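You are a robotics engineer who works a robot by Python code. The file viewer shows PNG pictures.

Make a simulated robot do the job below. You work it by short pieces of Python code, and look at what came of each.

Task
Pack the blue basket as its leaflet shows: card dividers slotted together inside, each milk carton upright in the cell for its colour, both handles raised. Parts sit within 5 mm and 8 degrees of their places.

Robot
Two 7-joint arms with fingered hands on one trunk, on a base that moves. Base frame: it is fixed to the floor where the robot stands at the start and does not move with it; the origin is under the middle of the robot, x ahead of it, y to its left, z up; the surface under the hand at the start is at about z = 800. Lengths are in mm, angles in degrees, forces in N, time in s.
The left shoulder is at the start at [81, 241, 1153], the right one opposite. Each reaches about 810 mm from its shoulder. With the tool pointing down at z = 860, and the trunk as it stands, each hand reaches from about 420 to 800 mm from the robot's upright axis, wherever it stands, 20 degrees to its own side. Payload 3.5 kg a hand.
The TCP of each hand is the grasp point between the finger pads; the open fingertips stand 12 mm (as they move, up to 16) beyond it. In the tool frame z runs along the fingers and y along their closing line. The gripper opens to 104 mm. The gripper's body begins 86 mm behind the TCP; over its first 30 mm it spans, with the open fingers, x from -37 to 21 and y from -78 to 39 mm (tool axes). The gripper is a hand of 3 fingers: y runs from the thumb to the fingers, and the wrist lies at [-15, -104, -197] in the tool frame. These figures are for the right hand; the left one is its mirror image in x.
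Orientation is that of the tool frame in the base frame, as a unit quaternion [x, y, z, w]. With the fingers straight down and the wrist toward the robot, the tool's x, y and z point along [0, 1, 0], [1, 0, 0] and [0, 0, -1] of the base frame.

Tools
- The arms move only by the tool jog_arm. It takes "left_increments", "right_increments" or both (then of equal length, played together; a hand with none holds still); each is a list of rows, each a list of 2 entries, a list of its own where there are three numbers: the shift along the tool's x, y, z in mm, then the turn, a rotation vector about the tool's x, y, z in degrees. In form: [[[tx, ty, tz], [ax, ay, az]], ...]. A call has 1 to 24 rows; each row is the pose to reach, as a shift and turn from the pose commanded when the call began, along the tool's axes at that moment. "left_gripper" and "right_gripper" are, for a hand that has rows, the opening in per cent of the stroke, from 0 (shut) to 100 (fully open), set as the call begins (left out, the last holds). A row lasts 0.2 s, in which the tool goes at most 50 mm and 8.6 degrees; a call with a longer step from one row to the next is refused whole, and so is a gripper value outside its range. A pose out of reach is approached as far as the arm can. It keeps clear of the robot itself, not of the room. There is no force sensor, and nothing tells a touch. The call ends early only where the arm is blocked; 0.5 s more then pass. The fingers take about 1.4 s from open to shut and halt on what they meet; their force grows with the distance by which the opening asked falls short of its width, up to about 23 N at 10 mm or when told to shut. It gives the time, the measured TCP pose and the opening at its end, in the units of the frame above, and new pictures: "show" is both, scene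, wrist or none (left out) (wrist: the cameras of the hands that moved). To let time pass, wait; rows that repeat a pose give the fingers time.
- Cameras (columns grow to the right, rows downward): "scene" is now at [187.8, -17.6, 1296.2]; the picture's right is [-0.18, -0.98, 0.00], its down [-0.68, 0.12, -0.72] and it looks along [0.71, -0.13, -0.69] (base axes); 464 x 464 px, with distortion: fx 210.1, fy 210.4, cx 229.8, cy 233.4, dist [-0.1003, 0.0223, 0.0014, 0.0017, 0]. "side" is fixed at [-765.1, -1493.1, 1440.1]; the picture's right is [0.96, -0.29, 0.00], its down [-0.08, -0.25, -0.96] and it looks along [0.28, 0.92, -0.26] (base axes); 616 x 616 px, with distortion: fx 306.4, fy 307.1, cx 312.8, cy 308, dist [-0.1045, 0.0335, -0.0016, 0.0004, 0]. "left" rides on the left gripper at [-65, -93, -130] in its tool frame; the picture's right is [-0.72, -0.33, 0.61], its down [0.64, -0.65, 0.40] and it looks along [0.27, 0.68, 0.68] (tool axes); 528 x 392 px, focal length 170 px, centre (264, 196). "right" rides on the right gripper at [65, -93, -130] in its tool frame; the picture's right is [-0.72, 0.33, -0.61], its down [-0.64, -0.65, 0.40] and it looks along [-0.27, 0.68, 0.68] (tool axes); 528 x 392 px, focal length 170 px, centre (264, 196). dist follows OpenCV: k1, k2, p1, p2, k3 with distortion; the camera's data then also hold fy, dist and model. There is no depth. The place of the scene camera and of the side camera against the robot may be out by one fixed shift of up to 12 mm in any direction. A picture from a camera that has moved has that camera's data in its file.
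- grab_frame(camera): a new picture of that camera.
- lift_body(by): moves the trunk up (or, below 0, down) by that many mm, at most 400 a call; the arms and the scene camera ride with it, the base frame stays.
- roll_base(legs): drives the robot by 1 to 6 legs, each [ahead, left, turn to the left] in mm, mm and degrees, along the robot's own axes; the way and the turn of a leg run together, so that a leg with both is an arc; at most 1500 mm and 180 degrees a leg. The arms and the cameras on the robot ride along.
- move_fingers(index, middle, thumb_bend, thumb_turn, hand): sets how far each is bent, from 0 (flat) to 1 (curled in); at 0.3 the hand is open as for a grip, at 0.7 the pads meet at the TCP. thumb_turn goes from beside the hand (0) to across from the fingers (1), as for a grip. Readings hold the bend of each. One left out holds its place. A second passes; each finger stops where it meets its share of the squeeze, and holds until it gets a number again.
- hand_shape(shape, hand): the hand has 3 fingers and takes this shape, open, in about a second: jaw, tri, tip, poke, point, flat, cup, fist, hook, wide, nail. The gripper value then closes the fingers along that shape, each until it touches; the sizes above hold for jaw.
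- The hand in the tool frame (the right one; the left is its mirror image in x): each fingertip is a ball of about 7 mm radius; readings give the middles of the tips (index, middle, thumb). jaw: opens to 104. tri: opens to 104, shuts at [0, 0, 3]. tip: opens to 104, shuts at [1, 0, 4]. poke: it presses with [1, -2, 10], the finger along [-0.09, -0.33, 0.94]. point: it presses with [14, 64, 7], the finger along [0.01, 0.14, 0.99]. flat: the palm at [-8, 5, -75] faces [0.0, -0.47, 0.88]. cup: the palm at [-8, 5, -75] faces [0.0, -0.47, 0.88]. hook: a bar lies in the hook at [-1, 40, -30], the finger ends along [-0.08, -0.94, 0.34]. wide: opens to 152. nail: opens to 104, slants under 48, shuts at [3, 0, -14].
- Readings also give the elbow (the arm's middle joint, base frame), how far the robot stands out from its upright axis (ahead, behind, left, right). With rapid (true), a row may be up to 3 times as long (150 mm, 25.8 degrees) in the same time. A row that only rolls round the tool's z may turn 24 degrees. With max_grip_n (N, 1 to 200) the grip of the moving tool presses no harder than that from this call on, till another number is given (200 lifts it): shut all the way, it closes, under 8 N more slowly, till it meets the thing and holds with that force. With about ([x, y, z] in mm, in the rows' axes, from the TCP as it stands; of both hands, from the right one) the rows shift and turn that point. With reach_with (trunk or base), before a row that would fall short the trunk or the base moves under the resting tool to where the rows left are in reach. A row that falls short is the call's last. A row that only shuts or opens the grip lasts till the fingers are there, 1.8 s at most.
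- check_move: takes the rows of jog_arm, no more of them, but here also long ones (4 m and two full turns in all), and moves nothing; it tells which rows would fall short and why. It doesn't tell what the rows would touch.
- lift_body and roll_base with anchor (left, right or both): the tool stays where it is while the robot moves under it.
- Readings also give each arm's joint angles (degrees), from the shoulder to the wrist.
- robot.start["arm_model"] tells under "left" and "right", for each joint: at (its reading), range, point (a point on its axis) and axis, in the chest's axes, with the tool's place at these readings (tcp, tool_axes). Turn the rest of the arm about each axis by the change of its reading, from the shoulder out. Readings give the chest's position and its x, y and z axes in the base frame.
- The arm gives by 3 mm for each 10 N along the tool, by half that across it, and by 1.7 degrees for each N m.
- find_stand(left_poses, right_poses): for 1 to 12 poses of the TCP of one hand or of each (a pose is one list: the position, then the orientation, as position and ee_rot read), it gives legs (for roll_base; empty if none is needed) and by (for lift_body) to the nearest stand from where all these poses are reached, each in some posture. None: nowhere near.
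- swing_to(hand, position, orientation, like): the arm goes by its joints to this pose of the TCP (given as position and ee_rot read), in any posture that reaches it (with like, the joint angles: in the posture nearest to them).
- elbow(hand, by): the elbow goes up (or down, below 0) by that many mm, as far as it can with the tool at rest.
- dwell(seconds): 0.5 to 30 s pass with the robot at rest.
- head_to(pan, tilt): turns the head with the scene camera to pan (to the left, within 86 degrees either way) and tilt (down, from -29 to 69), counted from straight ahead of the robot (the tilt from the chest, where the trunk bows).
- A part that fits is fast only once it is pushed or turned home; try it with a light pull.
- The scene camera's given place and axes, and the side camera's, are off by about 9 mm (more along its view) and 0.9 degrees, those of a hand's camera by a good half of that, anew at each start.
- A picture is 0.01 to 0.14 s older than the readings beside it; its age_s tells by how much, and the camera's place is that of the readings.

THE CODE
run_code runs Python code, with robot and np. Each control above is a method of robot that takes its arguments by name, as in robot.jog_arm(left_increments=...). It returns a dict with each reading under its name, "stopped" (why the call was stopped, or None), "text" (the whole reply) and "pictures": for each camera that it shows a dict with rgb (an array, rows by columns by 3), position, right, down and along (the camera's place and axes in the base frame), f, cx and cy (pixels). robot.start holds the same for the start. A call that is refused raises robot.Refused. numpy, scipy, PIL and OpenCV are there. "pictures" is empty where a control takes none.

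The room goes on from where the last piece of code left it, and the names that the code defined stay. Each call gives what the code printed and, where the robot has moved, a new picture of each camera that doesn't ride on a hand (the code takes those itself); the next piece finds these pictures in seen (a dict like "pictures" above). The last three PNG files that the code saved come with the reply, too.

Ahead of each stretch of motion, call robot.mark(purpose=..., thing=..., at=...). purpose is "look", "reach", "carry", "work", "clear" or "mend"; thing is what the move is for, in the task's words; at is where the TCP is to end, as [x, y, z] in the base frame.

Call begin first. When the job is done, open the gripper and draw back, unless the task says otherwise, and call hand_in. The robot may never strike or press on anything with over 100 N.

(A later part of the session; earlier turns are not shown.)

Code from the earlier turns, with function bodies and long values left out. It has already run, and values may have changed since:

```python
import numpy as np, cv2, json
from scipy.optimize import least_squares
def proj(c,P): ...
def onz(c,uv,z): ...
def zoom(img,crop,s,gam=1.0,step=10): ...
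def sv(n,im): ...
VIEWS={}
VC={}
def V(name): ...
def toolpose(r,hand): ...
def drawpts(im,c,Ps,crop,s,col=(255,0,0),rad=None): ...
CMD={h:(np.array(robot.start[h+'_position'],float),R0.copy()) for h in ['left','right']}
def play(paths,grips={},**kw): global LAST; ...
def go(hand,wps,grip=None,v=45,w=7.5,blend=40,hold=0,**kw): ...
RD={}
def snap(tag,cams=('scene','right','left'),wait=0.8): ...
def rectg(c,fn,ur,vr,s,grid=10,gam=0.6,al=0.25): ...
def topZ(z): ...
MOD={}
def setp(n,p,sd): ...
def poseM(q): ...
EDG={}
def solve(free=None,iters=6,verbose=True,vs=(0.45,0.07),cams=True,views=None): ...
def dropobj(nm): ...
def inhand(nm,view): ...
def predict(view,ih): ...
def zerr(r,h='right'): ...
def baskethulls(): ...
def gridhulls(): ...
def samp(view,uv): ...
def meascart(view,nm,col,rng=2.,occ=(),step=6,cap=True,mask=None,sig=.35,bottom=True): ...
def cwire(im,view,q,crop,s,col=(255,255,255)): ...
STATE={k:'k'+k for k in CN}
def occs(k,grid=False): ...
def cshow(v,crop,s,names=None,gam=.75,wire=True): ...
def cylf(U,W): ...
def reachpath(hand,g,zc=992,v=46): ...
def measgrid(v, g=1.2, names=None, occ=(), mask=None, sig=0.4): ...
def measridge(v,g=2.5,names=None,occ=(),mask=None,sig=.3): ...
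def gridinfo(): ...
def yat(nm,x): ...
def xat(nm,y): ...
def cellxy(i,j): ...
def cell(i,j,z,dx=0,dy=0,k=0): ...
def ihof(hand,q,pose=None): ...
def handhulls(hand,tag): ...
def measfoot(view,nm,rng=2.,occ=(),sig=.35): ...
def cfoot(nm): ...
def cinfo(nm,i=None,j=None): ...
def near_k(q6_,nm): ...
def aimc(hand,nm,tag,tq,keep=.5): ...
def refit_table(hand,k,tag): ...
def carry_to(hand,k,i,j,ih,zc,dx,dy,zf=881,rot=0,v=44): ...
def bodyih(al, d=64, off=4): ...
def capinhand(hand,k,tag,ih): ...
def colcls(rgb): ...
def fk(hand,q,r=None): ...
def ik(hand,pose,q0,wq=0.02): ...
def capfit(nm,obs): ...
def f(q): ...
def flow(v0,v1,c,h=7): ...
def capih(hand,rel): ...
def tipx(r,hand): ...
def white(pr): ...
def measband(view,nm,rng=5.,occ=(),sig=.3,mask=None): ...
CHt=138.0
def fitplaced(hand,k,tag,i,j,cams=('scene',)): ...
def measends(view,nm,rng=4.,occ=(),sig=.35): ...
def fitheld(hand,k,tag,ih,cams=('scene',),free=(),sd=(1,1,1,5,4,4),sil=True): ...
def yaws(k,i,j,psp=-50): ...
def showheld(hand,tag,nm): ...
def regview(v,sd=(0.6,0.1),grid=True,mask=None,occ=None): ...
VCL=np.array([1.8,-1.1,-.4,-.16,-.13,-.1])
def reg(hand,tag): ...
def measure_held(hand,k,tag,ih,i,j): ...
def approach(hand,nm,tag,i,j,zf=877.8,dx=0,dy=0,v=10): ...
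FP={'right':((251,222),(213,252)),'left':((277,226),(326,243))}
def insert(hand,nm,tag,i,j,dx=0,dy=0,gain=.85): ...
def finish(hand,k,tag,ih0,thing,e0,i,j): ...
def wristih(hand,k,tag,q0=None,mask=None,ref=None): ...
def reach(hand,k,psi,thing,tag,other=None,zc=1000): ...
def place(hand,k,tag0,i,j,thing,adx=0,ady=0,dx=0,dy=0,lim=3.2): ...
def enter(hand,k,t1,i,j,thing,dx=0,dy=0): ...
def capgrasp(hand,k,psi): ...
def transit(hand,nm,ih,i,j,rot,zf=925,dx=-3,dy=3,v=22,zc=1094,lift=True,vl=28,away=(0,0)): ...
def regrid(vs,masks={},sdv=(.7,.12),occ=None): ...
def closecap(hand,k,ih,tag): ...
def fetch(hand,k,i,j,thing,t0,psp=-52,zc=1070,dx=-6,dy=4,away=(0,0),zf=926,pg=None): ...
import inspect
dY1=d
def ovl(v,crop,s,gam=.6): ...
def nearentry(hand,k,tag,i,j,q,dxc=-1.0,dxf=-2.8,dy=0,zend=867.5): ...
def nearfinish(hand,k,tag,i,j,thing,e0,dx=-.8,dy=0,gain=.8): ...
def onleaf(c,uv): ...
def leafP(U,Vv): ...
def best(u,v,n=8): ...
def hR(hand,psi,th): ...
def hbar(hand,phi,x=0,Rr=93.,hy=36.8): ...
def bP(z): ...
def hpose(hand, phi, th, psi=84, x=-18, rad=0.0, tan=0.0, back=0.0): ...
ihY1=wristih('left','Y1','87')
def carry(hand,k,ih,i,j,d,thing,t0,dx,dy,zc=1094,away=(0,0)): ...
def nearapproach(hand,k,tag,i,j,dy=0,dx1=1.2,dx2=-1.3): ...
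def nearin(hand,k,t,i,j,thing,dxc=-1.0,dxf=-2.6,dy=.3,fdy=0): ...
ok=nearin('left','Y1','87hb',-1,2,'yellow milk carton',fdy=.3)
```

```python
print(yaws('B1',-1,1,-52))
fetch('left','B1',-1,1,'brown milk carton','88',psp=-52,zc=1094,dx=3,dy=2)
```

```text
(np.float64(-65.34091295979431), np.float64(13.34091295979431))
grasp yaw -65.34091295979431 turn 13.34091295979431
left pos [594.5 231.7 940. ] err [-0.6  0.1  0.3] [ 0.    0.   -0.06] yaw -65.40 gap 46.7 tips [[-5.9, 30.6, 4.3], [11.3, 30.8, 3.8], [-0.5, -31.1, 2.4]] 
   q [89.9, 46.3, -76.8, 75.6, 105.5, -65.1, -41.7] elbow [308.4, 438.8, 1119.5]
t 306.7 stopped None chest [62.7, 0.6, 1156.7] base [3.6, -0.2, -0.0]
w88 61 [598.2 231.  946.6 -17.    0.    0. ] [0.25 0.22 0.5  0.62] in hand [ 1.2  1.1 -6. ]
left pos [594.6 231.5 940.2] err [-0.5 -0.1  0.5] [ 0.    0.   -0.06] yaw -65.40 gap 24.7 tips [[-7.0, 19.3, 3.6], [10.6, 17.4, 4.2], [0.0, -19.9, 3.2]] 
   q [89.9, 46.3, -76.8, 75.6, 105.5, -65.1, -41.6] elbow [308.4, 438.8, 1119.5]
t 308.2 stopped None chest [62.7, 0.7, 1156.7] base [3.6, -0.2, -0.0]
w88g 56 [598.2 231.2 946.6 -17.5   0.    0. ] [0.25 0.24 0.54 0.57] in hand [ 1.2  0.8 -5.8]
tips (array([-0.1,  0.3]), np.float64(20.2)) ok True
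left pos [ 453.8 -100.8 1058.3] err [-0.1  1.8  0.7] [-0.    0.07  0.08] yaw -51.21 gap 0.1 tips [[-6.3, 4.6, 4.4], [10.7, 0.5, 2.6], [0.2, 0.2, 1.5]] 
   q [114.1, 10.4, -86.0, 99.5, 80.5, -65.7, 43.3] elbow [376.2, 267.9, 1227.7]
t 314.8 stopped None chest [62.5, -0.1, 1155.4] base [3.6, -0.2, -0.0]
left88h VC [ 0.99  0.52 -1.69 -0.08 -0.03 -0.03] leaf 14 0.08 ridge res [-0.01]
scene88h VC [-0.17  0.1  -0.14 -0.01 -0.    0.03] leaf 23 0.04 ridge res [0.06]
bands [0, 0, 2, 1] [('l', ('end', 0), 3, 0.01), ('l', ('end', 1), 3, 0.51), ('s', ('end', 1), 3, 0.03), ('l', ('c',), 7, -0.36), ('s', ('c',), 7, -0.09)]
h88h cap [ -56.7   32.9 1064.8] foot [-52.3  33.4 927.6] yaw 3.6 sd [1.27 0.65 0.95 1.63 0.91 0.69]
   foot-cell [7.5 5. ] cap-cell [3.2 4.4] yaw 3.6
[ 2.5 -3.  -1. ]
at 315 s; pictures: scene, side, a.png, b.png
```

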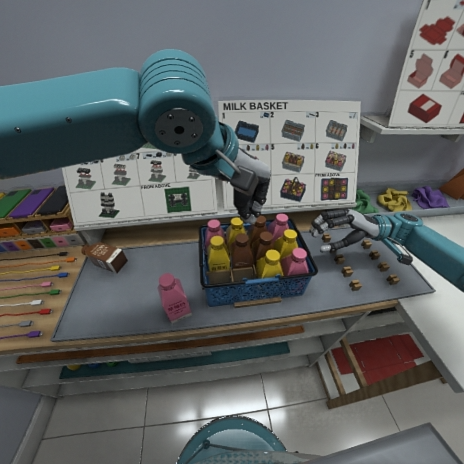

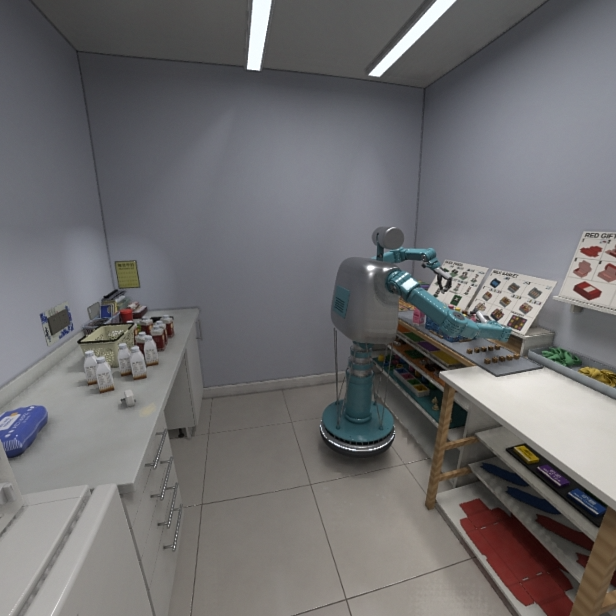

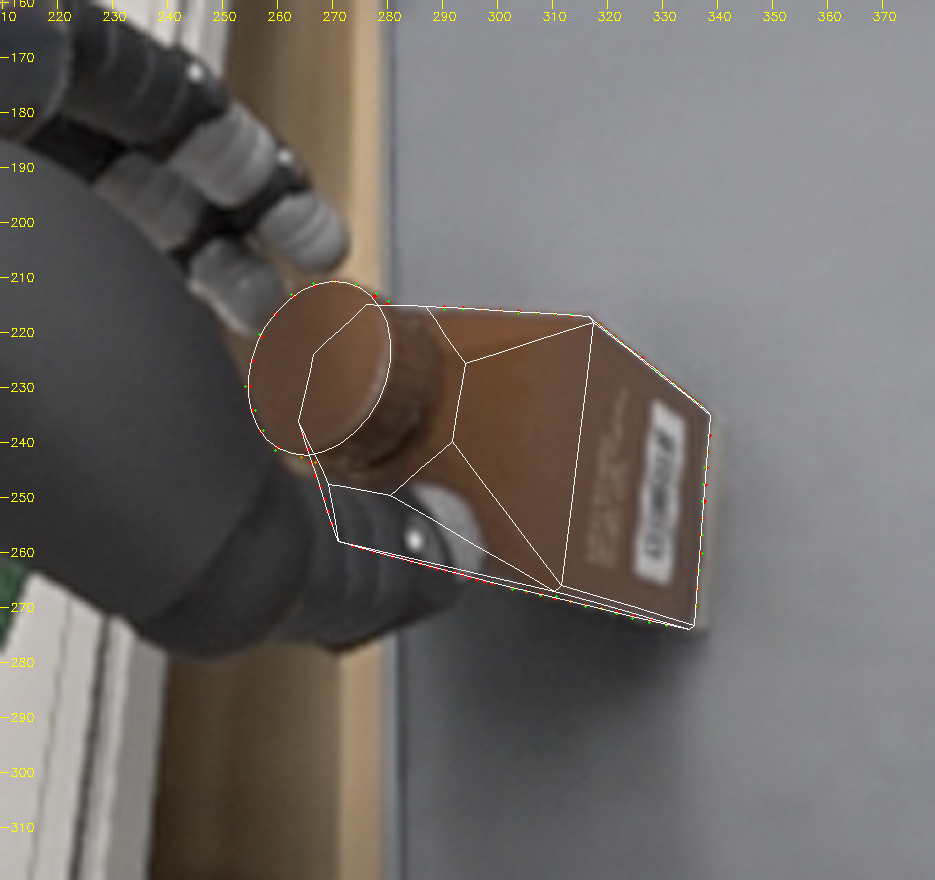

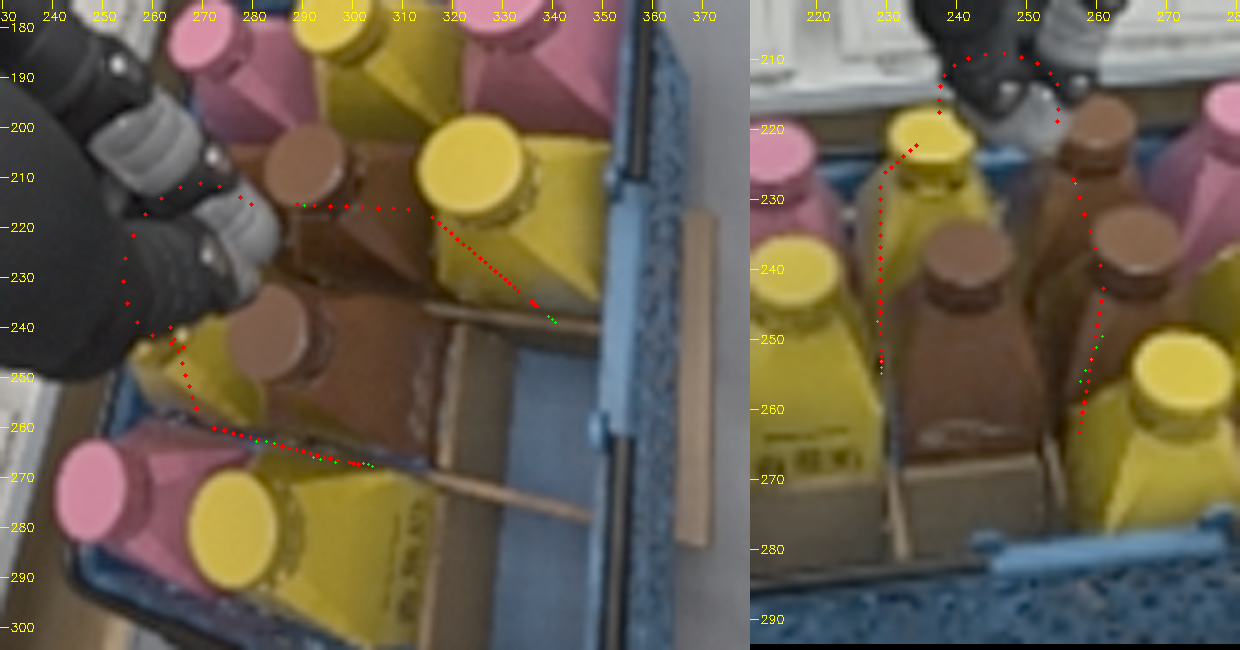

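```python
import types
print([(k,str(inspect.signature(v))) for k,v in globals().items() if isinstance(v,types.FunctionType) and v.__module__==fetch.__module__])
sv('a.png',zoom(VIEWS['scene88h']['rgb'],(60,220,150,290),11,.7))
sv('b.png',zoom(VIEWS['left88g']['rgb'],(230,180,350,290),8,.6))
sv('c.png',np.hstack([zoom(VIEWS[k]['rgb'],(245,195,305,270),8,.6) for k in ('left88g','left87g','left85g')]))
```

```text
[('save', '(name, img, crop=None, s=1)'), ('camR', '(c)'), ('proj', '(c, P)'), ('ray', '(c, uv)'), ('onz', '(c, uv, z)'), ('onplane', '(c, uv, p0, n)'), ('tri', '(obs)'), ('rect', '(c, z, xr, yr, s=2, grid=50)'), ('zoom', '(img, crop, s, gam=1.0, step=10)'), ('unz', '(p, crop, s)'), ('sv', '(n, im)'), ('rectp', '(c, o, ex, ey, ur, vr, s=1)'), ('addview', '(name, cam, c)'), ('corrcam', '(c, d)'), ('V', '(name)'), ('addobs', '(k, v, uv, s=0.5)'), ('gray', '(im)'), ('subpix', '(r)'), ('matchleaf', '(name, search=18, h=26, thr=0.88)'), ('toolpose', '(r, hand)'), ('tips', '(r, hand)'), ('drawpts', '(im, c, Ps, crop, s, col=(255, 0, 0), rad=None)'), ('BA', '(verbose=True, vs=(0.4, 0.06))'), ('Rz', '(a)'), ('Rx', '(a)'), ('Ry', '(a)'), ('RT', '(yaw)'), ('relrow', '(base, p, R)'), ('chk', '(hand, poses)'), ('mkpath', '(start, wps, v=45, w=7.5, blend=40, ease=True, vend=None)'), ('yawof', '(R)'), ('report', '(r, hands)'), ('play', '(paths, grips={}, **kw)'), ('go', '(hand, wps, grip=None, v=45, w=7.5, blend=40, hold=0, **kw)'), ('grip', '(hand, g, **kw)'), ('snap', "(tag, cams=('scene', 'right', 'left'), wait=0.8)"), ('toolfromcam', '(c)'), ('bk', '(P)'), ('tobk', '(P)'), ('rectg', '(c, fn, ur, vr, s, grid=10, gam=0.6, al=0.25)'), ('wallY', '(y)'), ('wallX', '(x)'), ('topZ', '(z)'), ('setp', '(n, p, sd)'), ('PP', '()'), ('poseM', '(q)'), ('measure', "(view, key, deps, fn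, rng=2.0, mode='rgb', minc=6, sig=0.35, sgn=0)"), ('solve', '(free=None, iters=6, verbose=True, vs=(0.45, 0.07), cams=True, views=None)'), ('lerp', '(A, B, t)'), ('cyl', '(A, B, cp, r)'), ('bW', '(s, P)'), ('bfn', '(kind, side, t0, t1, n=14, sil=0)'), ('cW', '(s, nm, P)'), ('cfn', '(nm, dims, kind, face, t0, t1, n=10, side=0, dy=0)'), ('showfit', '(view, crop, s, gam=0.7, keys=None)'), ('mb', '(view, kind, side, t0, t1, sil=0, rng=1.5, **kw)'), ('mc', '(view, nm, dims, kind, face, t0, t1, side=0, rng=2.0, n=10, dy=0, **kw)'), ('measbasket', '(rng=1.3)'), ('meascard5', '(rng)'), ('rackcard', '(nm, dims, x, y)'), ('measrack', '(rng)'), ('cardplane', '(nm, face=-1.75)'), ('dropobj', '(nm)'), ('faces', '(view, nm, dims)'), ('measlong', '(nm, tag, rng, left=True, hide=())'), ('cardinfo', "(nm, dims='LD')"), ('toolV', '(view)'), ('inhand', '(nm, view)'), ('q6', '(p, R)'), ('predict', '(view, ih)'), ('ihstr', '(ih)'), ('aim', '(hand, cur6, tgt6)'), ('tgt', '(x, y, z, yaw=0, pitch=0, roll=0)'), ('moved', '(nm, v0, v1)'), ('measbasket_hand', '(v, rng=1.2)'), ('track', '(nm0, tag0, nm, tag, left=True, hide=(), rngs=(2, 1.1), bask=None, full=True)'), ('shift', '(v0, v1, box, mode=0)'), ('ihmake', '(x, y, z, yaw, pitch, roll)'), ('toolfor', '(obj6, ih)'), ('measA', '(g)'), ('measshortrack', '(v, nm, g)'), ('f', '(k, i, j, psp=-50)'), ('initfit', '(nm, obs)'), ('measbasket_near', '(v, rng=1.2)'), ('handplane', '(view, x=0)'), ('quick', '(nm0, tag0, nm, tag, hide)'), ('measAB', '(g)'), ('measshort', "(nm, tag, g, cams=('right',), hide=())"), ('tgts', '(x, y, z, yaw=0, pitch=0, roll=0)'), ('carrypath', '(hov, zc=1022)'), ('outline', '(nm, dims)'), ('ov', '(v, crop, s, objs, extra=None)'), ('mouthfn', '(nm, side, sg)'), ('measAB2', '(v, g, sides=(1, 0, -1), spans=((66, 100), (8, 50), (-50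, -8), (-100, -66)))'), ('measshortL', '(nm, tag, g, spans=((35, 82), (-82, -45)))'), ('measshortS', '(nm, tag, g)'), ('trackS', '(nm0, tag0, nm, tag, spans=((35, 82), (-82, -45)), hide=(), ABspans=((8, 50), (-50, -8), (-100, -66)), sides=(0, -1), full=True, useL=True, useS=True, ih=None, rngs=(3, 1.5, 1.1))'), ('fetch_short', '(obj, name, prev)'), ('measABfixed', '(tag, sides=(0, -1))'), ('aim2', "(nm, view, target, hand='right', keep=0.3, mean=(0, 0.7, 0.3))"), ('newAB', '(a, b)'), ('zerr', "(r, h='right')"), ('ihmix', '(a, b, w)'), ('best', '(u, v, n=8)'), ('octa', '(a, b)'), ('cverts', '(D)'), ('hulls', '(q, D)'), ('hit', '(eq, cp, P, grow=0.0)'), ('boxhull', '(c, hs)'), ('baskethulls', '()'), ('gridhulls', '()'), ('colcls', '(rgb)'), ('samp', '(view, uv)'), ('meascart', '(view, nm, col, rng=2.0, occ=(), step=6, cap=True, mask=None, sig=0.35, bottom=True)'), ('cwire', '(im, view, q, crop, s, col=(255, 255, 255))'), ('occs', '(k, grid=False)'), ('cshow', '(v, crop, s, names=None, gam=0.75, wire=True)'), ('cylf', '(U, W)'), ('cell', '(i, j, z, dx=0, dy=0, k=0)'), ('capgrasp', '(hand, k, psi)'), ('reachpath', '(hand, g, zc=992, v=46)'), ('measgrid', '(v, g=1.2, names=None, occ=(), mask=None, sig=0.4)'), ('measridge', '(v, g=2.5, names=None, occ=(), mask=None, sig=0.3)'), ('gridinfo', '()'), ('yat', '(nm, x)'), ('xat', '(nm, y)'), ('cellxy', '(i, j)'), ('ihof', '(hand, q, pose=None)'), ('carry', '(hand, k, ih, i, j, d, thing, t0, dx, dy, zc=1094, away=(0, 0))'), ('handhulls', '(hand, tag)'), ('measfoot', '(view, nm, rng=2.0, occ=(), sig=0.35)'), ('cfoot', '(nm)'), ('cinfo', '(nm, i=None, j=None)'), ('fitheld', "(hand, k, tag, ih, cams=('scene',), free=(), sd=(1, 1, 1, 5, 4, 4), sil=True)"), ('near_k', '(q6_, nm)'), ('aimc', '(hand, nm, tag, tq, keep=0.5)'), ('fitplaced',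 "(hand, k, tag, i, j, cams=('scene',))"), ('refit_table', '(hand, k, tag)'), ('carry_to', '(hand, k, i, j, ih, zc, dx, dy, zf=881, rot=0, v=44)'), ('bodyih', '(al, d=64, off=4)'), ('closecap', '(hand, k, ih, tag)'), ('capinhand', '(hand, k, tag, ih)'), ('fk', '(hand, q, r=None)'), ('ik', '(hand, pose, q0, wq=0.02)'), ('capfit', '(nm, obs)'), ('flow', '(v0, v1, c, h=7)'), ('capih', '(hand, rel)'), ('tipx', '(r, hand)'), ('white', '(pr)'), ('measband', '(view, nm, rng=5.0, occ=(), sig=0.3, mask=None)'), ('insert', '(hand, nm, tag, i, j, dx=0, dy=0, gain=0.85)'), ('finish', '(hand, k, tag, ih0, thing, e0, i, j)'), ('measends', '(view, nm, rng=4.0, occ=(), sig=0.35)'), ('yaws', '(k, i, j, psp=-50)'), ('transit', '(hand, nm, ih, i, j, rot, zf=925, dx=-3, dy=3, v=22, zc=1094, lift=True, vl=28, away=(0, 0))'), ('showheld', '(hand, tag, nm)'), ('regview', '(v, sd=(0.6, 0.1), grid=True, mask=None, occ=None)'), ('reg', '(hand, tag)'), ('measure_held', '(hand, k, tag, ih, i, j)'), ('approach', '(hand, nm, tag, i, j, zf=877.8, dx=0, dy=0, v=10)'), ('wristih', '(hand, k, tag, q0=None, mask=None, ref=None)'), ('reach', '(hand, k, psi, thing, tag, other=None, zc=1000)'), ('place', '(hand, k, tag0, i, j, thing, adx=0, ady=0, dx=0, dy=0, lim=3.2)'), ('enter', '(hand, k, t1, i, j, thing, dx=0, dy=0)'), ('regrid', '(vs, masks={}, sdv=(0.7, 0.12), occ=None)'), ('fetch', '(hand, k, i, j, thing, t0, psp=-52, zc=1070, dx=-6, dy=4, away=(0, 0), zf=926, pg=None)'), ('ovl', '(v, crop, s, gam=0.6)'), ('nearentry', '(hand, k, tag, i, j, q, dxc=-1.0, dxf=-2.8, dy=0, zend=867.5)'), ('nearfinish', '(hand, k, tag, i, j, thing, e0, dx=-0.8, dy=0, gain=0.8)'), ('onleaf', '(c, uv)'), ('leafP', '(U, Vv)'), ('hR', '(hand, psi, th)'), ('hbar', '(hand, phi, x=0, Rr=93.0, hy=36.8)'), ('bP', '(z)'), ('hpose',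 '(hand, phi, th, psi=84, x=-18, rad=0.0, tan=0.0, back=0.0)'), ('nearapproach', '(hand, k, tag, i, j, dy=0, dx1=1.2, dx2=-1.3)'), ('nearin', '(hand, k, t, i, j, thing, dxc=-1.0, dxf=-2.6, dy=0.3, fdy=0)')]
at 315 s; pictures: a.png, b.png, c.png
```

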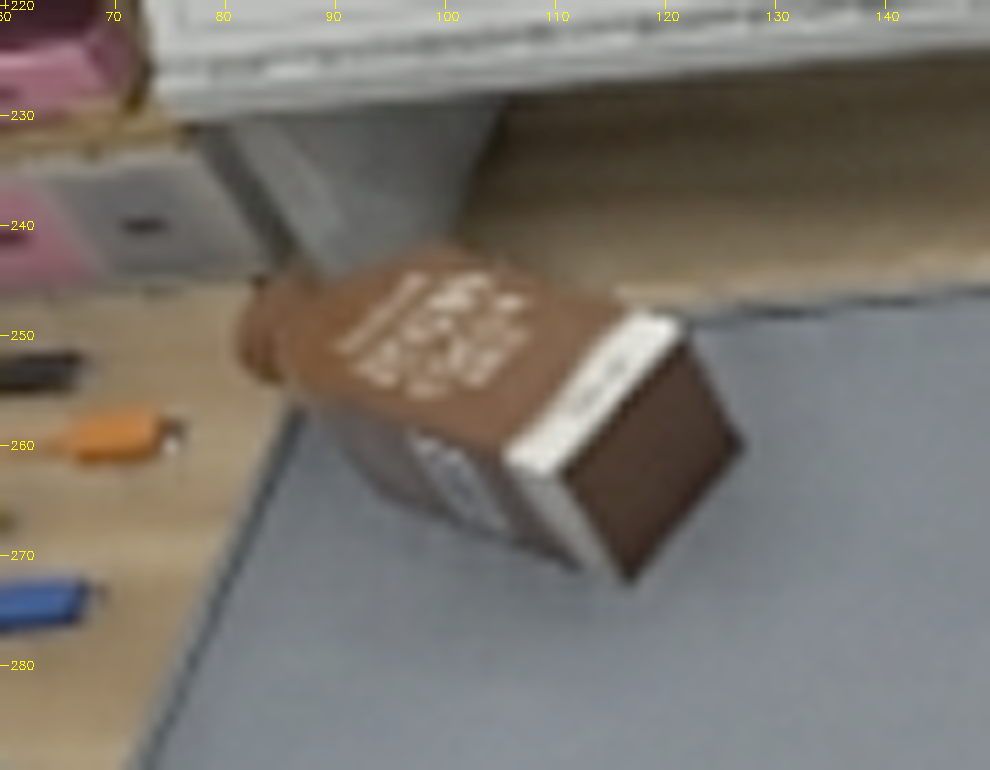

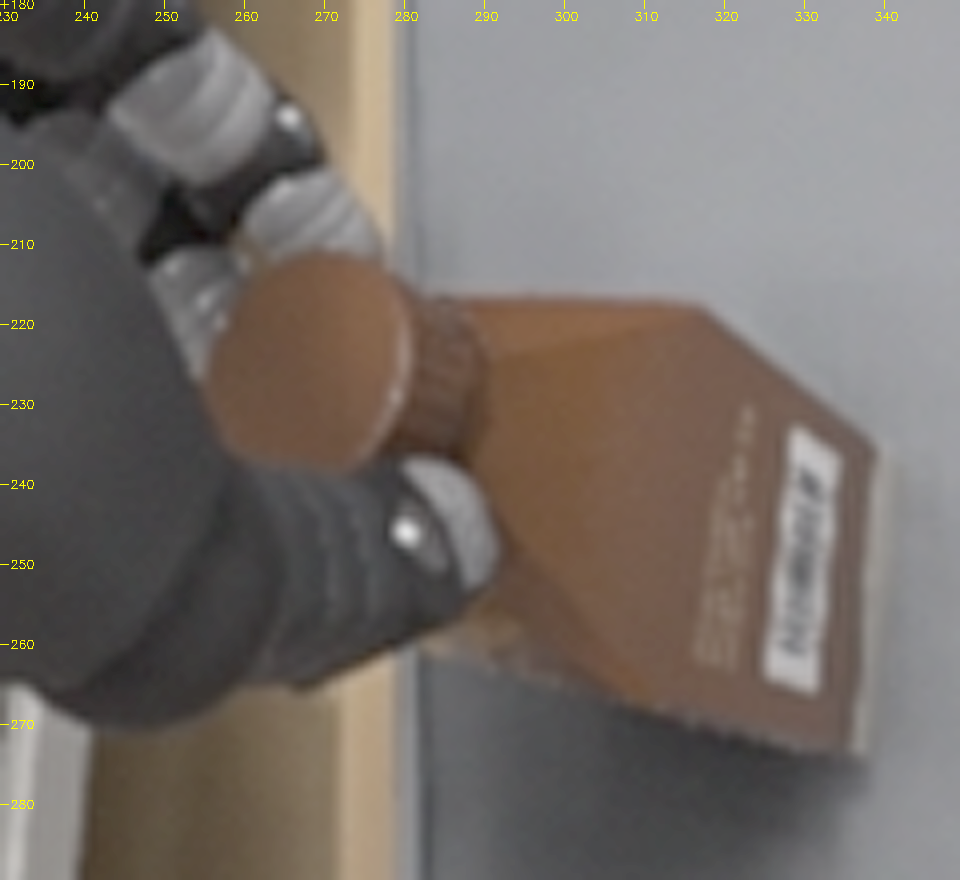

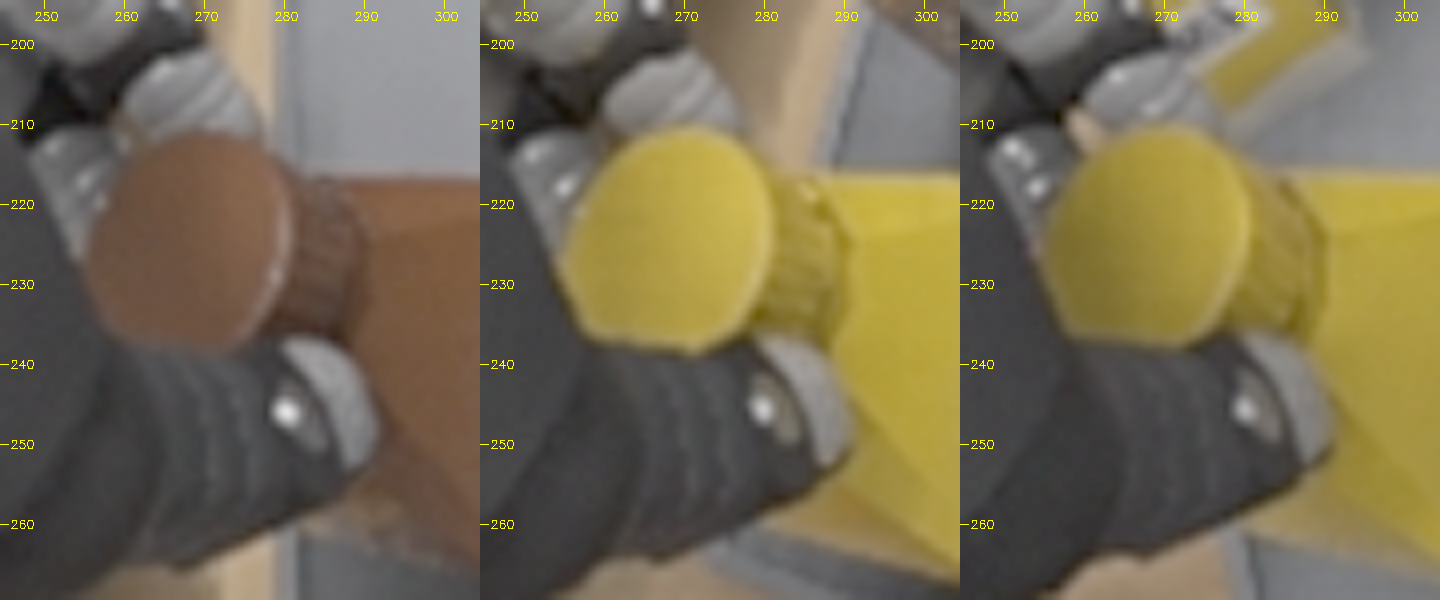

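```python
for k in RD:
    if k[:2].isdigit() and 66<=int(k[:2])<=78 and 'right_position' in RD[k]:
        p_,R_=toolpose(RD[k],'right'); print(k,round(RD[k]['clock'],1),p_.round(0),'z',R_[:,2].round(2),'y',R_[:,1].round(2),'gap',RD[k]['right_finger_gap'],np.round(RD[k]['right_fingertips'],0).tolist() if 0 else '')
print([(k,MOD[k]['p'].round(1)) for k in MOD if k[:1] in 'hbus' and k[1:3].isdigit() and 66<=int(k[1:3])<=76])
c=V('scene88h')
pts={'ftl':((105.5,261.3),None),'bt_near':((110.5,263.3),859.5),'bt_far':((121.7,249.6),859.5),'bb_near':((116.6,272.4),808),'bb_far':((127.4,260),808)}
for k,(uv,z) in pts.items():
    if z: print(k,onz(c,np.array(uv),z).round(1))
```

```text
66 167.8 [ 568. -168. 1009.] z [ 0.03 -0.09 -1.  ] y [ 0.99 -0.12  0.04] gap 19.8 
66i 169.1 [ 568. -169.  995.] z [ 0.03 -0.07 -1.  ] y [ 0.99 -0.1   0.04] gap 19.9 
67 172.2 [ 569. -168.  944.] z [ 0.03 -0.08 -1.  ] y [ 0.99 -0.1   0.04] gap 42.9 
68 175.1 [ 491. -440. 1021.] z [ 0. -0. -1.] y [0.94 0.34 0.  ] gap 42.4 
69 176.8 [ 491. -440. 1021.] z [ 0. -0. -1.] y [0.94 0.34 0.  ] gap 42.4 
70 178.8 [ 491. -440. 1021.] z [ 0. -0. -1.] y [0.94 0.34 0.  ] gap 42.4 
71 182.9 [ 491. -440. 1021.] z [ 0. -0. -1.] y [0.94 0.34 0.  ] gap 42.4 
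72 184.8 [ 491. -440. 1021.] z [ 0. -0. -1.] y [0.94 0.34 0.  ] gap 42.4 
72i 186.0 [ 491. -440. 1021.] z [ 0. -0. -1.] y [0.94 0.34 0.  ] gap 42.4 
73 188.8 [ 491. -440. 1021.] z [ 0. -0. -1.] y [0.94 0.34 0.  ] gap 42.4 
74 191.7 [ 491. -440. 1021.] z [ 0. -0. -1.] y [0.94 0.34 0.  ] gap 42.4 
75 194.1 [ 491. -440. 1021.] z [ 0. -0. -1.] y [0.94 0.34 0.  ] gap 42.4 
76 198.1 [ 491. -440. 1021.] z [ 0. -0. -1.] y [0.94 0.34 0.  ] gap 42.4 
76b 199.7 [ 491. -440. 1021.] z [ 0. -0. -1.] y [0.94 0.34 0.  ] gap 42.4 
76bi 200.9 [ 491. -440. 1021.] z [ 0. -0. -1.] y [0.94 0.34 0.  ] gap 42.4 
76bf 203.9 [ 491. -440. 1021.] z [ 0. -0. -1.] y [0.94 0.34 0.  ] gap 42.4 
77 206.3 [ 477. -299.  940.] z [ 0. -0. -1.] y [ 0.74  0.67 -0.  ] gap 45.7 
77l 206.3 [ 477. -299.  940.] z [ 0. -0. -1.] y [ 0.74  0.67 -0.  ] gap 45.7 
78 207.0 [ 476. -299.  940.] z [ 0. -0. -1.] y [ 0.74  0.67 -0.  ] gap 32.1 
[('h66', array([ 567.3, -168.1, 1016.6,   -3.7,    0.1,   -0.3])), ('h70', array([ 445.3,  177.3, 1099.8,  -36.2,    1. ,   -3.1])), ('h71', array([ 569. , -109.2, 1061.1,  -92.4,   -1.5,   -0.5])), ('h72', array([ 571. , -108.1, 1016. ,  -95.5,   -0.3,   -0.2])), ('h76', array([ 573.6,  -50.9, 1065.2,   -3.8,    1.5,    1. ])), ('h76b', array([ 573.7,  -51.2, 1016. ,   -2.5,    0.5,   -0.6]))]
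bt_near [568.7 238.1 859.5]
bt_far [614.8 215.6 859.5]
bb_near [576.4 242.6 808. ]
bb_far [618.6 217.5 808. ]
at 315 s; pictures: none, as the robot has not moved
```

```python
for k in RD:
    if k[:2].isdigit() and 49<=int(k[:2])<=65 and 'right_position' in RD[k]:
        p_,R_=toolpose(RD[k],'right'); print(k,round(RD[k]['clock'],1),p_.round(0),'z',R_[:,2].round(2),'y',R_[:,1].round(2),'gap',RD[k]['right_finger_gap'])
print([(k,MOD[k]['p'].round(1)) for k in MOD if k[1:3].isdigit() and 49<=int(k[1:3])<=65])
# lying pose: axis from foot to cap
ft=np.array([594.5,228.5,833.8]); ang=61.
ax=np.array([np.cos(np.radians(ang)),np.sin(np.radians(ang)),0])
q0=np.r_[ft+ax*CHt,ang+90,0,90]; print(poseM(q0)[1][:,2])
dropobj('lB1'); setp('lB1',q0,[5,5,.3,5,.1,.1]); STATE['B1']='lB1'
for g_ in (3,2,1.3):
    n=meascart('scene88h','lB1','B',g_,(),step=4); solve(free=['lB1'],cams=False,verbose=0,iters=3)
print(n,MOD['lB1']['p'].round(1),MOD['lB1']['post'].round(2),cfoot('lB1'))
sv('a.png',cshow('scene88h',(60,220,150,290),11,['lB1']))
sv('b.png',zoom(VIEWS['left87']['rgb'],(180,100,480,390),3.3,.7))
sv('c.png',rectg(V('left87'),topZ(808),(480,760),(460,160),3.2,grid=20))
```

```text
49 117.4 [ 565. -226.  946.] z [ 0.01 -0.   -1.  ] y [0.98 0.21 0.01] gap 20.8
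50 118.8 [ 565. -226.  946.] z [ 0.01 -0.01 -1.  ] y [0.98 0.21 0.01] gap 43.8
51 122.3 [ 476. -599.  942.] z [ 0.  0. -1.] y [ 0.99 -0.14  0.  ] gap 45.7
52 128.8 [ 563. -159. 1016.] z [ 0.  0. -1.] y [ 0.99 -0.15  0.  ] gap 0.1
53 132.2 [ 487. -670.  888.] z [ 0.13  0.42 -0.9 ] y [ 0.91 -0.41 -0.05] gap 81.3
54a 135.1 [ 487. -672.  834.] z [ 0.13  0.42 -0.9 ] y [ 0.91 -0.41 -0.06] gap 43.7
54 139.6 [ 444. -585.  894.] z [ 0.33 -0.92 -0.2 ] y [ 0.94  0.34 -0.  ] gap 41.7
55 142.3 [ 439. -586.  882.] z [ 0.32 -0.92 -0.23] y [ 0.94  0.34 -0.03] gap 81.8
56 145.6 [ 440. -586.  939.] z [ 0.  0. -1.] y [0.96 0.27 0.  ] gap 45.2
57 147.3 [ 439. -590.  941.] z [ 0. -0. -1.] y [ 0.96  0.27 -0.  ] gap 24.0
58 148.2 [ 440. -590.  951.] z [-0. -0. -1.] y [ 0.96  0.27 -0.  ] gap 24.6
59 153.1 [ 565. -162. 1014.] z [-0.   -0.01 -1.  ] y [ 0.99 -0.1  -0.  ] gap 22.2
60 156.2 [ 477. -323.  940.] z [ 0.13 -0.4  -0.9 ] y [ 0.98 -0.07  0.17] gap 46.1
61 157.8 [ 479. -325.  941.] z [ 0.13 -0.41 -0.9 ] y [ 0.98 -0.07  0.18] gap 22.5
62 160.0 [ 494. -376.  968.] z [ 0.  0. -1.] y [ 0.99 -0.1   0.  ] gap 19.4
63 161.7 [ 571. -325.  975.] z [ 0.  0. -1.] y [ 0.99 -0.11  0.  ] gap 19.5
64 163.5 [ 571. -324. 1094.] z [ 0.  0. -1.] y [ 0.99 -0.1   0.  ] gap 19.5
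65 166.5 [ 568. -166. 1014.] z [ 0.04 -0.03 -1.  ] y [ 1.   -0.08  0.04] gap 19.7
[('h49', array([ 565.7, -229. ,  952. ,   -3.9,   -0.8,    0.4])), ('h52', array([ 563.5, -164. , 1019.2,   -1.7,    0. ,    2.1])), ('h54', array([ 440.5, -587.6,  958.1,   17. ,   -1.9,   -1.3])), ('h57', array([ 439.5, -591.3,  946.8,   19.4,    0. ,    0. ])), ('h58', array([ 439.3, -589.6,  956.1,   19.9,   -0.2,    0.5])), ('h59', array([ 565. , -160.1, 1021.1,   -1.1,    0.1,    1. ])), ('h61', array([ 475.7, -326.5,  945.9,   -2.6,   -9. ,  -21.6])), ('h62', array([ 494.9, -375.9,  973.3,   -1.3,    1.9,    3.5])), ('h63', array([ 570. , -322.9,  982.1,   -4.2,    2.3,    1.8])), ('h64', array([ 569. , -322.1, 1100.9,   -3.2,    1.1,    1.3])), ('h65', array([ 566.2, -165.1, 1020.8,    0.5,    0.1,    3.2]))]
[0.48480962 0.87461971 0.        ]
22 [659.5 339.6 833.8 151.2  -0.   90. ] [0.85 1.06 0.3  0.61 0.1  0.1 ] [ 62.18183629 359.61310037 833.74404755]
at 315 s; pictures: a.png, b.png, c.png
```

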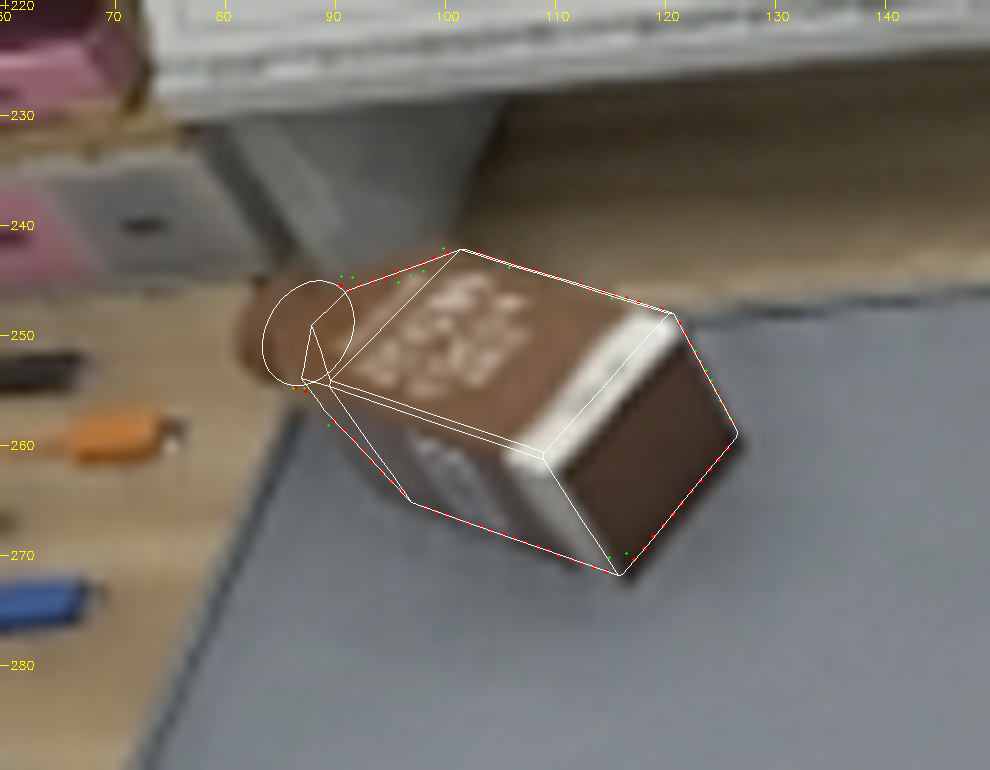

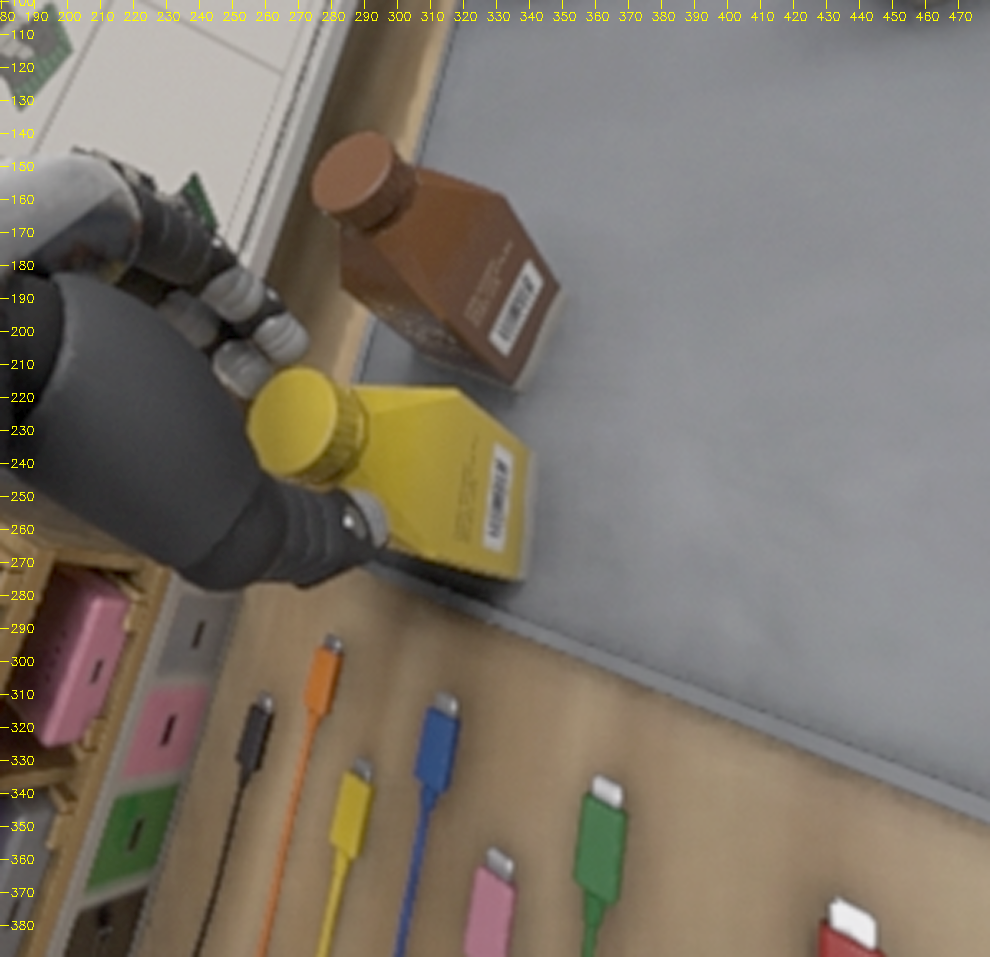

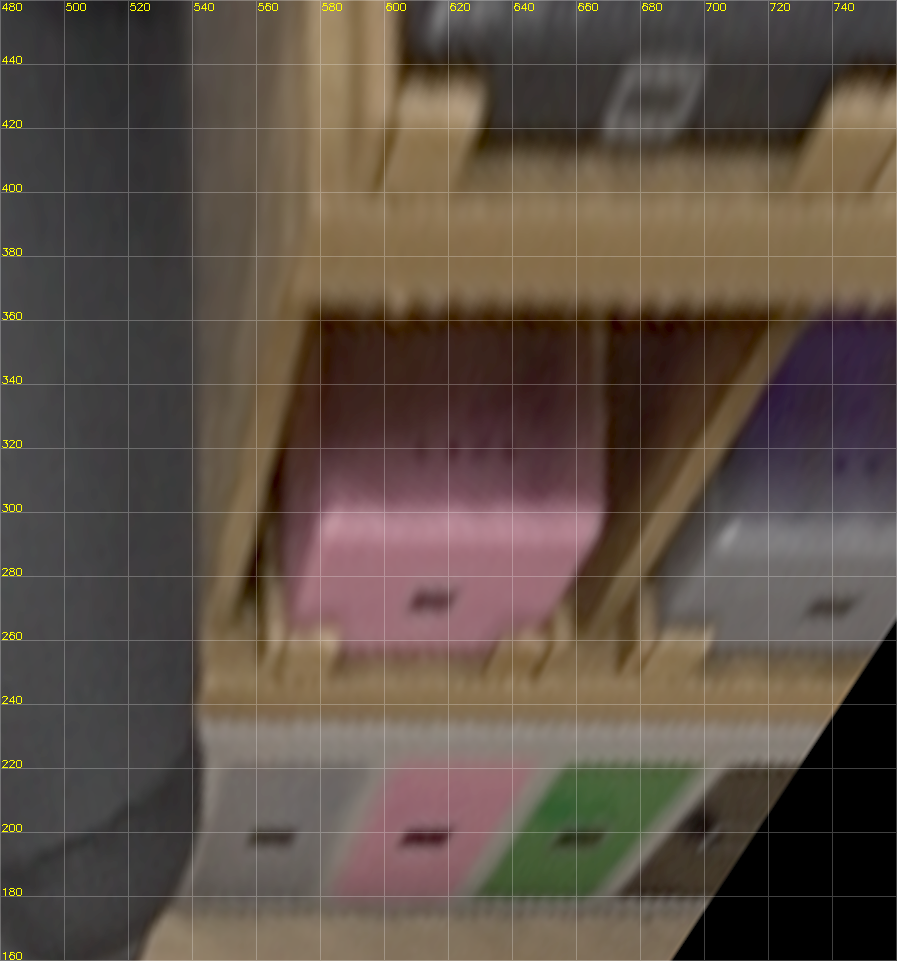

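```python
rows=[]
for k in MOD:
    if k[0] in 'wh' and k[1:3].isdigit() and int(k[1:3])>=44:
        t=k[1:]
        for hand in ('right','left'):
            if hand+t in VIEWS and any(v==hand+t and k in e['deps'] for (v,_),e in EDG.items()) and t in RD:
                ih=inhand(k,hand+t); 
                if np.abs(ih[0]).max()>25: continue
                s=1 if hand=='right' else -1; tp=np.array(RD[t][hand+'_fingertips']); 
                print(k.ljust(9),hand[0],'x*s %.1f y %.1f z %.1f'%(ih[0][0]*s,ih[0][1],ih[0][2]),'gap',RD[t][hand+'_finger_gap'],'bend',np.round(RD[t][hand+'_bend'],2).tolist() if not isinstance(RD[t][hand+'_bend'],dict) else RD[t][hand+'_bend'],'tilt',(ih[1][:2,2]*57.3*[s,1]).round(1))
print(RD['88g']['text'])
```

```text
h47       r x*s -2.1 y 0.4 z -2.6 gap 20.9 bend [0.63, 0.62, 0.6, 1.0] tilt [-0.7  0.4]
h48       r x*s -2.7 y -0.3 z -4.8 gap 20.8 bend [0.64, 0.62, 0.6, 1.0] tilt [-1.4  0.3]
h49       r x*s -1.9 y -1.3 z -4.9 gap 20.8 bend [0.64, 0.62, 0.6, 1.0] tilt [-0.6 -0.4]
h57       r x*s -0.6 y 0.3 z -5.0 gap 24.0 bend [0.61, 0.62, 0.6, 1.0] tilt [-0.2  0. ]
h58       r x*s -0.4 y -0.1 z -4.8 gap 24.6 bend [0.61, 0.61, 0.6, 1.0] tilt [-0.6 -0.1]
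h61       r x*s -2.8 y -0.7 z -5.1 gap 22.5 bend [0.62, 0.62, 0.6, 1.0] tilt [-1.9  0.5]
h62       r x*s 0.4 y 0.3 z -6.2 gap 19.4 bend [0.62, 0.62, 0.6, 1.0] tilt [-3.2  2.4]
h63       r x*s 0.4 y 0.3 z -7.0 gap 19.5 bend [0.62, 0.63, 0.6, 1.0] tilt [-1.6  2.5]
h64       r x*s 1.7 y -1.7 z -5.8 gap 19.5 bend [0.62, 0.63, 0.6, 1.0] tilt [-1.3  1.4]
h65       r x*s -0.2 y -0.6 z -6.9 gap 19.7 bend [0.63, 0.63, 0.6, 1.0] tilt [-4.6  2.5]
h66       r x*s -0.5 y -0.3 z -6.7 gap 19.8 bend [0.63, 0.63, 0.6, 1.0] tilt [-4.3  2.3]
h70       l x*s -0.9 y 1.2 z -7.7 gap 21.1 bend [0.61, 0.63, 0.6, 1.0] tilt [-2.   2.8]
h71       l x*s 0.9 y -0.1 z -7.2 gap 21.1 bend [0.61, 0.63, 0.61, 1.0] tilt [-3.1  1.4]
h72       l x*s 0.4 y -0.8 z -8.1 gap 21.0 bend [0.61, 0.63, 0.61, 1.0] tilt [-3.3  1.6]
w68       l x*s -0.0 y -0.1 z -7.6 gap 46.1 bend [0.52, 0.52, 0.52, 1.0] tilt [0.1 0. ]
w69       l x*s 0.7 y -0.2 z -7.3 gap 23.4 bend [0.61, 0.63, 0.6, 1.0] tilt [0.2 0.1]
w74       l x*s 1.5 y 1.9 z -7.4 gap 46.2 bend [0.52, 0.52, 0.52, 1.0] tilt [-0.3  0.2]
w75       l x*s -0.5 y -0.1 z -7.1 gap 21.4 bend [0.61, 0.62, 0.6, 1.0] tilt [-0.3  0.3]
h76       l x*s -0.2 y 0.6 z -7.1 gap 20.6 bend [0.61, 0.63, 0.6, 1.0] tilt [-0.9  1.8]
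h76b      l x*s -0.5 y 0.6 z -7.4 gap 20.7 bend [0.61, 0.63, 0.6, 1.0] tilt [-1.5  1.6]
w77       r x*s -0.3 y -1.4 z -6.8 gap 45.7 bend [0.52, 0.52, 0.53, 1.0] tilt [-0.3 -0. ]
w77l      l x*s -2.9 y -1.0 z -5.7 gap 42.9 bend [0.53, 0.53, 0.54, 1.0] tilt [0.1 0.1]
w78       r x*s -1.0 y 0.8 z -6.7 gap 32.1 bend [0.57, 0.57, 0.58, 1.0] tilt [-0.2 -0. ]
h79       r x*s -2.0 y 0.7 z -6.2 gap 22.1 bend [0.62, 0.6, 0.62, 1.0] tilt [-1.7  0.2]
h79b      r x*s -2.1 y 0.4 z -6.2 gap 22.1 bend [0.62, 0.6, 0.62, 1.0] tilt [-1.5  0.2]
w80       l x*s -2.8 y -0.5 z -5.2 gap 42.9 bend [0.53, 0.53, 0.54, 1.0] tilt [0.1 0.2]
w81       l x*s -1.4 y 0.8 z -5.5 gap 42.9 bend [0.53, 0.53, 0.54, 1.0] tilt [0.1 0.1]
w82       l x*s -1.1 y 0.5 z -5.8 gap 24.3 bend [0.6, 0.61, 0.59, 1.0] tilt [0.  0.2]
h83       l x*s -0.5 y -0.0 z -6.9 gap 19.9 bend [0.61, 0.64, 0.59, 1.0] tilt [-3.   1.6]
h83b      l x*s -0.4 y -0.6 z -7.5 gap 19.4 bend [0.62, 0.64, 0.59, 1.0] tilt [-3.1  1.5]
w84       l x*s -1.8 y 0.2 z -6.4 gap 46.1 bend [0.52, 0.52, 0.53, 1.0] tilt [ 0.2 -0.1]
w84g      l x*s -2.0 y -0.2 z -6.5 gap 25.3 bend [0.62, 0.61, 0.6, 1.0] tilt [ 0.1 -0. ]
h84h      l x*s -1.7 y 0.2 z -6.8 gap 21.6 bend [0.62, 0.61, 0.61, 1.0] tilt [-1.9  1.8]
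h84hb     l x*s -1.6 y 0.1 z -7.6 gap 21.6 bend [0.62, 0.61, 0.61, 1.0] tilt [-2.1  1.7]
w85       l x*s -1.3 y 0.6 z -6.2 gap 46.2 bend [0.52, 0.52, 0.53, 1.0] tilt [0.3 0.1]
w85g      l x*s -0.7 y 0.1 z -7.4 gap 23.1 bend [0.61, 0.62, 0.6, 1.0] tilt [0.2 0.2]
h85h      l x*s -0.6 y 0.2 z -8.1 gap 21.8 bend [0.62, 0.62, 0.61, 1.0] tilt [-2.3  1. ]
h85hb     l x*s -0.5 y 0.0 z -8.8 gap 21.9 bend [0.62, 0.62, 0.61, 1.0] tilt [-2.8  0.7]
w86       l x*s -0.6 y -0.5 z -6.7 gap 46.7 bend [0.52, 0.52, 0.52, 1.0] tilt [-0.1  0.2]
w86r      r x*s -0.3 y -2.2 z -7.3 gap 45.5 bend [0.52, 0.52, 0.53, 1.0] tilt [-0.2 -0.1]
w86rg     r x*s -0.4 y 0.5 z -6.6 gap 22.8 bend [0.61, 0.61, 0.61, 1.0] tilt [-0.1 -0.1]
h86rh     r x*s -0.5 y 1.2 z -6.2 gap 21.0 bend [0.61, 0.61, 0.62, 1.0] tilt [-0.4 -0.1]
h86rhb    r x*s -0.7 y 1.4 z -5.9 gap 21.0 bend [0.61, 0.61, 0.62, 1.0] tilt [-0.3 -0.2]
h86rhbi   r x*s -0.4 y 1.3 z -6.5 gap 21.4 bend [0.62, 0.63, 0.62, 1.0] tilt [ 1.3 -0.3]
h86rhc    r x*s -0.8 y 1.2 z -5.4 gap 20.8 bend [0.62, 0.62, 0.62, 1.0] tilt [ 0.3 -0.4]
h86rhci   r x*s -0.6 y 0.8 z -4.6 gap 21.2 bend [0.62, 0.63, 0.62, 1.0] tilt [ 2.3 -1.3]
h86rhd    r x*s -1.5 y 1.2 z -5.7 gap 21.2 bend [0.62, 0.61, 0.62, 1.0] tilt [ 0.4 -0.2]
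h86rhdi   r x*s -1.3 y 1.2 z -5.9 gap 20.2 bend [0.62, 0.61, 0.62, 1.0] tilt [0.1 0.1]
w87       l x*s -0.7 y -0.5 z -7.1 gap 46.7 bend [0.52, 0.52, 0.52, 1.0] tilt [-0.1  0.2]
w87g      l x*s -0.8 y 0.0 z -7.0 gap 22.0 bend [0.61, 0.62, 0.61, 1.0] tilt [-0.1  0.3]
h87h      l x*s -0.5 y -0.0 z -7.0 gap 21.5 bend [0.61, 0.63, 0.61, 1.0] tilt [-1.5  1. ]
h87hb     l x*s -0.7 y -0.1 z -6.9 gap 21.5 bend [0.62, 0.62, 0.61, 1.0] tilt [-1.6  1.1]
h87hbi    l x*s -0.9 y -0.1 z -7.0 gap 21.5 bend [0.62, 0.62, 0.61, 1.0] tilt [-1.6  0.9]
w88       l x*s -1.2 y 1.1 z -6.0 gap 46.7 bend [0.52, 0.52, 0.52, 1.0] tilt [ 0.1 -0. ]
w88g      l x*s -1.2 y 0.8 z -5.8 gap 24.7 bend [0.61, 0.62, 0.6, 1.0] tilt [0.1 0. ]
h88h      l x*s -1.5 y 0.6 z -6.4 gap 0.1 bend [0.7, 0.72, 0.7, 1.0] tilt [ 1.6 -1.1]
clock: 308.2
left_position: [594.6, 231.5, 940.2]
left_ee_rot: [0.977, 0.213, 0.0, 0.0]
left_finger_gap: 24.7
left_shape: jaw
left_bend: [0.61, 0.62, 0.6, 1.0]
left_fingertips: [[-7.0, 19.3, 3.6], [10.6, 17.4, 4.2], [0.0, -19.9, 3.2]]
left_joint angles: [89.9, 46.3, -76.8, 75.6, 105.5, -65.1, -41.6]
left_elbow: [308.4, 438.8, 1119.5]
right_position: [483.4, -299.0, 934.2]
right_ee_rot: [0.118, 0.871, 0.475, -0.036]
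right_finger_gap: 42.3
right_shape: jaw
right_bend: [0.53, 0.53, 0.54, 1.0]
right_fingertips: [[5.8, 28.8, 4.1], [-11.2, 29.3, 3.3], [-0.2, -30.5, 3.7]]
right_joint angles: [42.0, 58.2, -38.0, 67.3, 160.8, -82.0, -91.7]
right_elbow: [191.3, -487.6, 1016.6]
left joints allow a turn about the tool's z of: [50.0, -190.0]
trunk travel left (down, up): [-251.0, 503.0]
robot x, y, heading: [3.6, -0.2, -0.0]
stands out: [638.0, 240.0, 508.0, 577.0]
chest position: [62.7, 0.7, 1156.7]
chest axes: [[0.9854, 0.0, -0.1705], [0.0, 1.0, -0.0001], [0.1705, 0.0001, 0.9854]]
head pan, tilt: [-10.1, 43.9]
at 315 s; pictures: none, as the robot has not moved
```

```python
c=V('scene88h')
def lying(x):
    ft=np.array([x[0],x[1],833.75]); ax=np.array([np.cos(np.radians(x[2])),np.sin(np.radians(x[2])),0]); return np.r_[ft+ax*CHt,x[2]+90,0,90]
def lp(x,P):
    ax=np.array([np.cos(np.radians(x[2])),np.sin(np.radians(x[2])),0]); sd=np.array([ax[1],-ax[0],0]); return np.array([x[0],x[1],833.75])+P[0]*ax+P[1]*sd+[0,0,P[2]]
h=25.2
corr=[((0,-h,h),(110.2,263.4)),((0,h,h),(121.9,249.4)),((0,-h,-h),(116.6,272.5)),((0,h,-h),(127.4,260)),((16,-h,h),(105.4,261.4)),((16,h,h),(117.3,247.7)),((89,h,h),(99.5,241.7))]
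s=least_squares(lambda x:np.concatenate([proj(c,lp(x,P))-uv for P,uv in corr]),[594,228,61]); print(s.x,s.fun.round(2))
q0=lying(s.x); dropobj('lB1'); setp('lB1',q0,[1.5,1.5,.3,2,.1,.1])
im=cshow('scene88h',(60,220,150,290),11,['lB1']); drawpts(im,c,[lp(s.x,P) for P,uv in corr],(60,220,150,290),11); sv('a.png',im)
sv('b.png',zoom(VIEWS['left88']['rgb'],(150,120,330,392),3.6,.7))
sv('c.png',zoom(VIEWS['left85']['rgb'],(150,90,350,300),4.5,.7))
```

```text
[594.41556246 228.42784683  59.79959483] [-0.41 -0.95 -0.11 -0.02  0.2   0.8   0.37  0.43  0.04 -0.57  0.24  0.26 -0.32  0.09]
at 315 s; pictures: a.png, b.png, c.png
```

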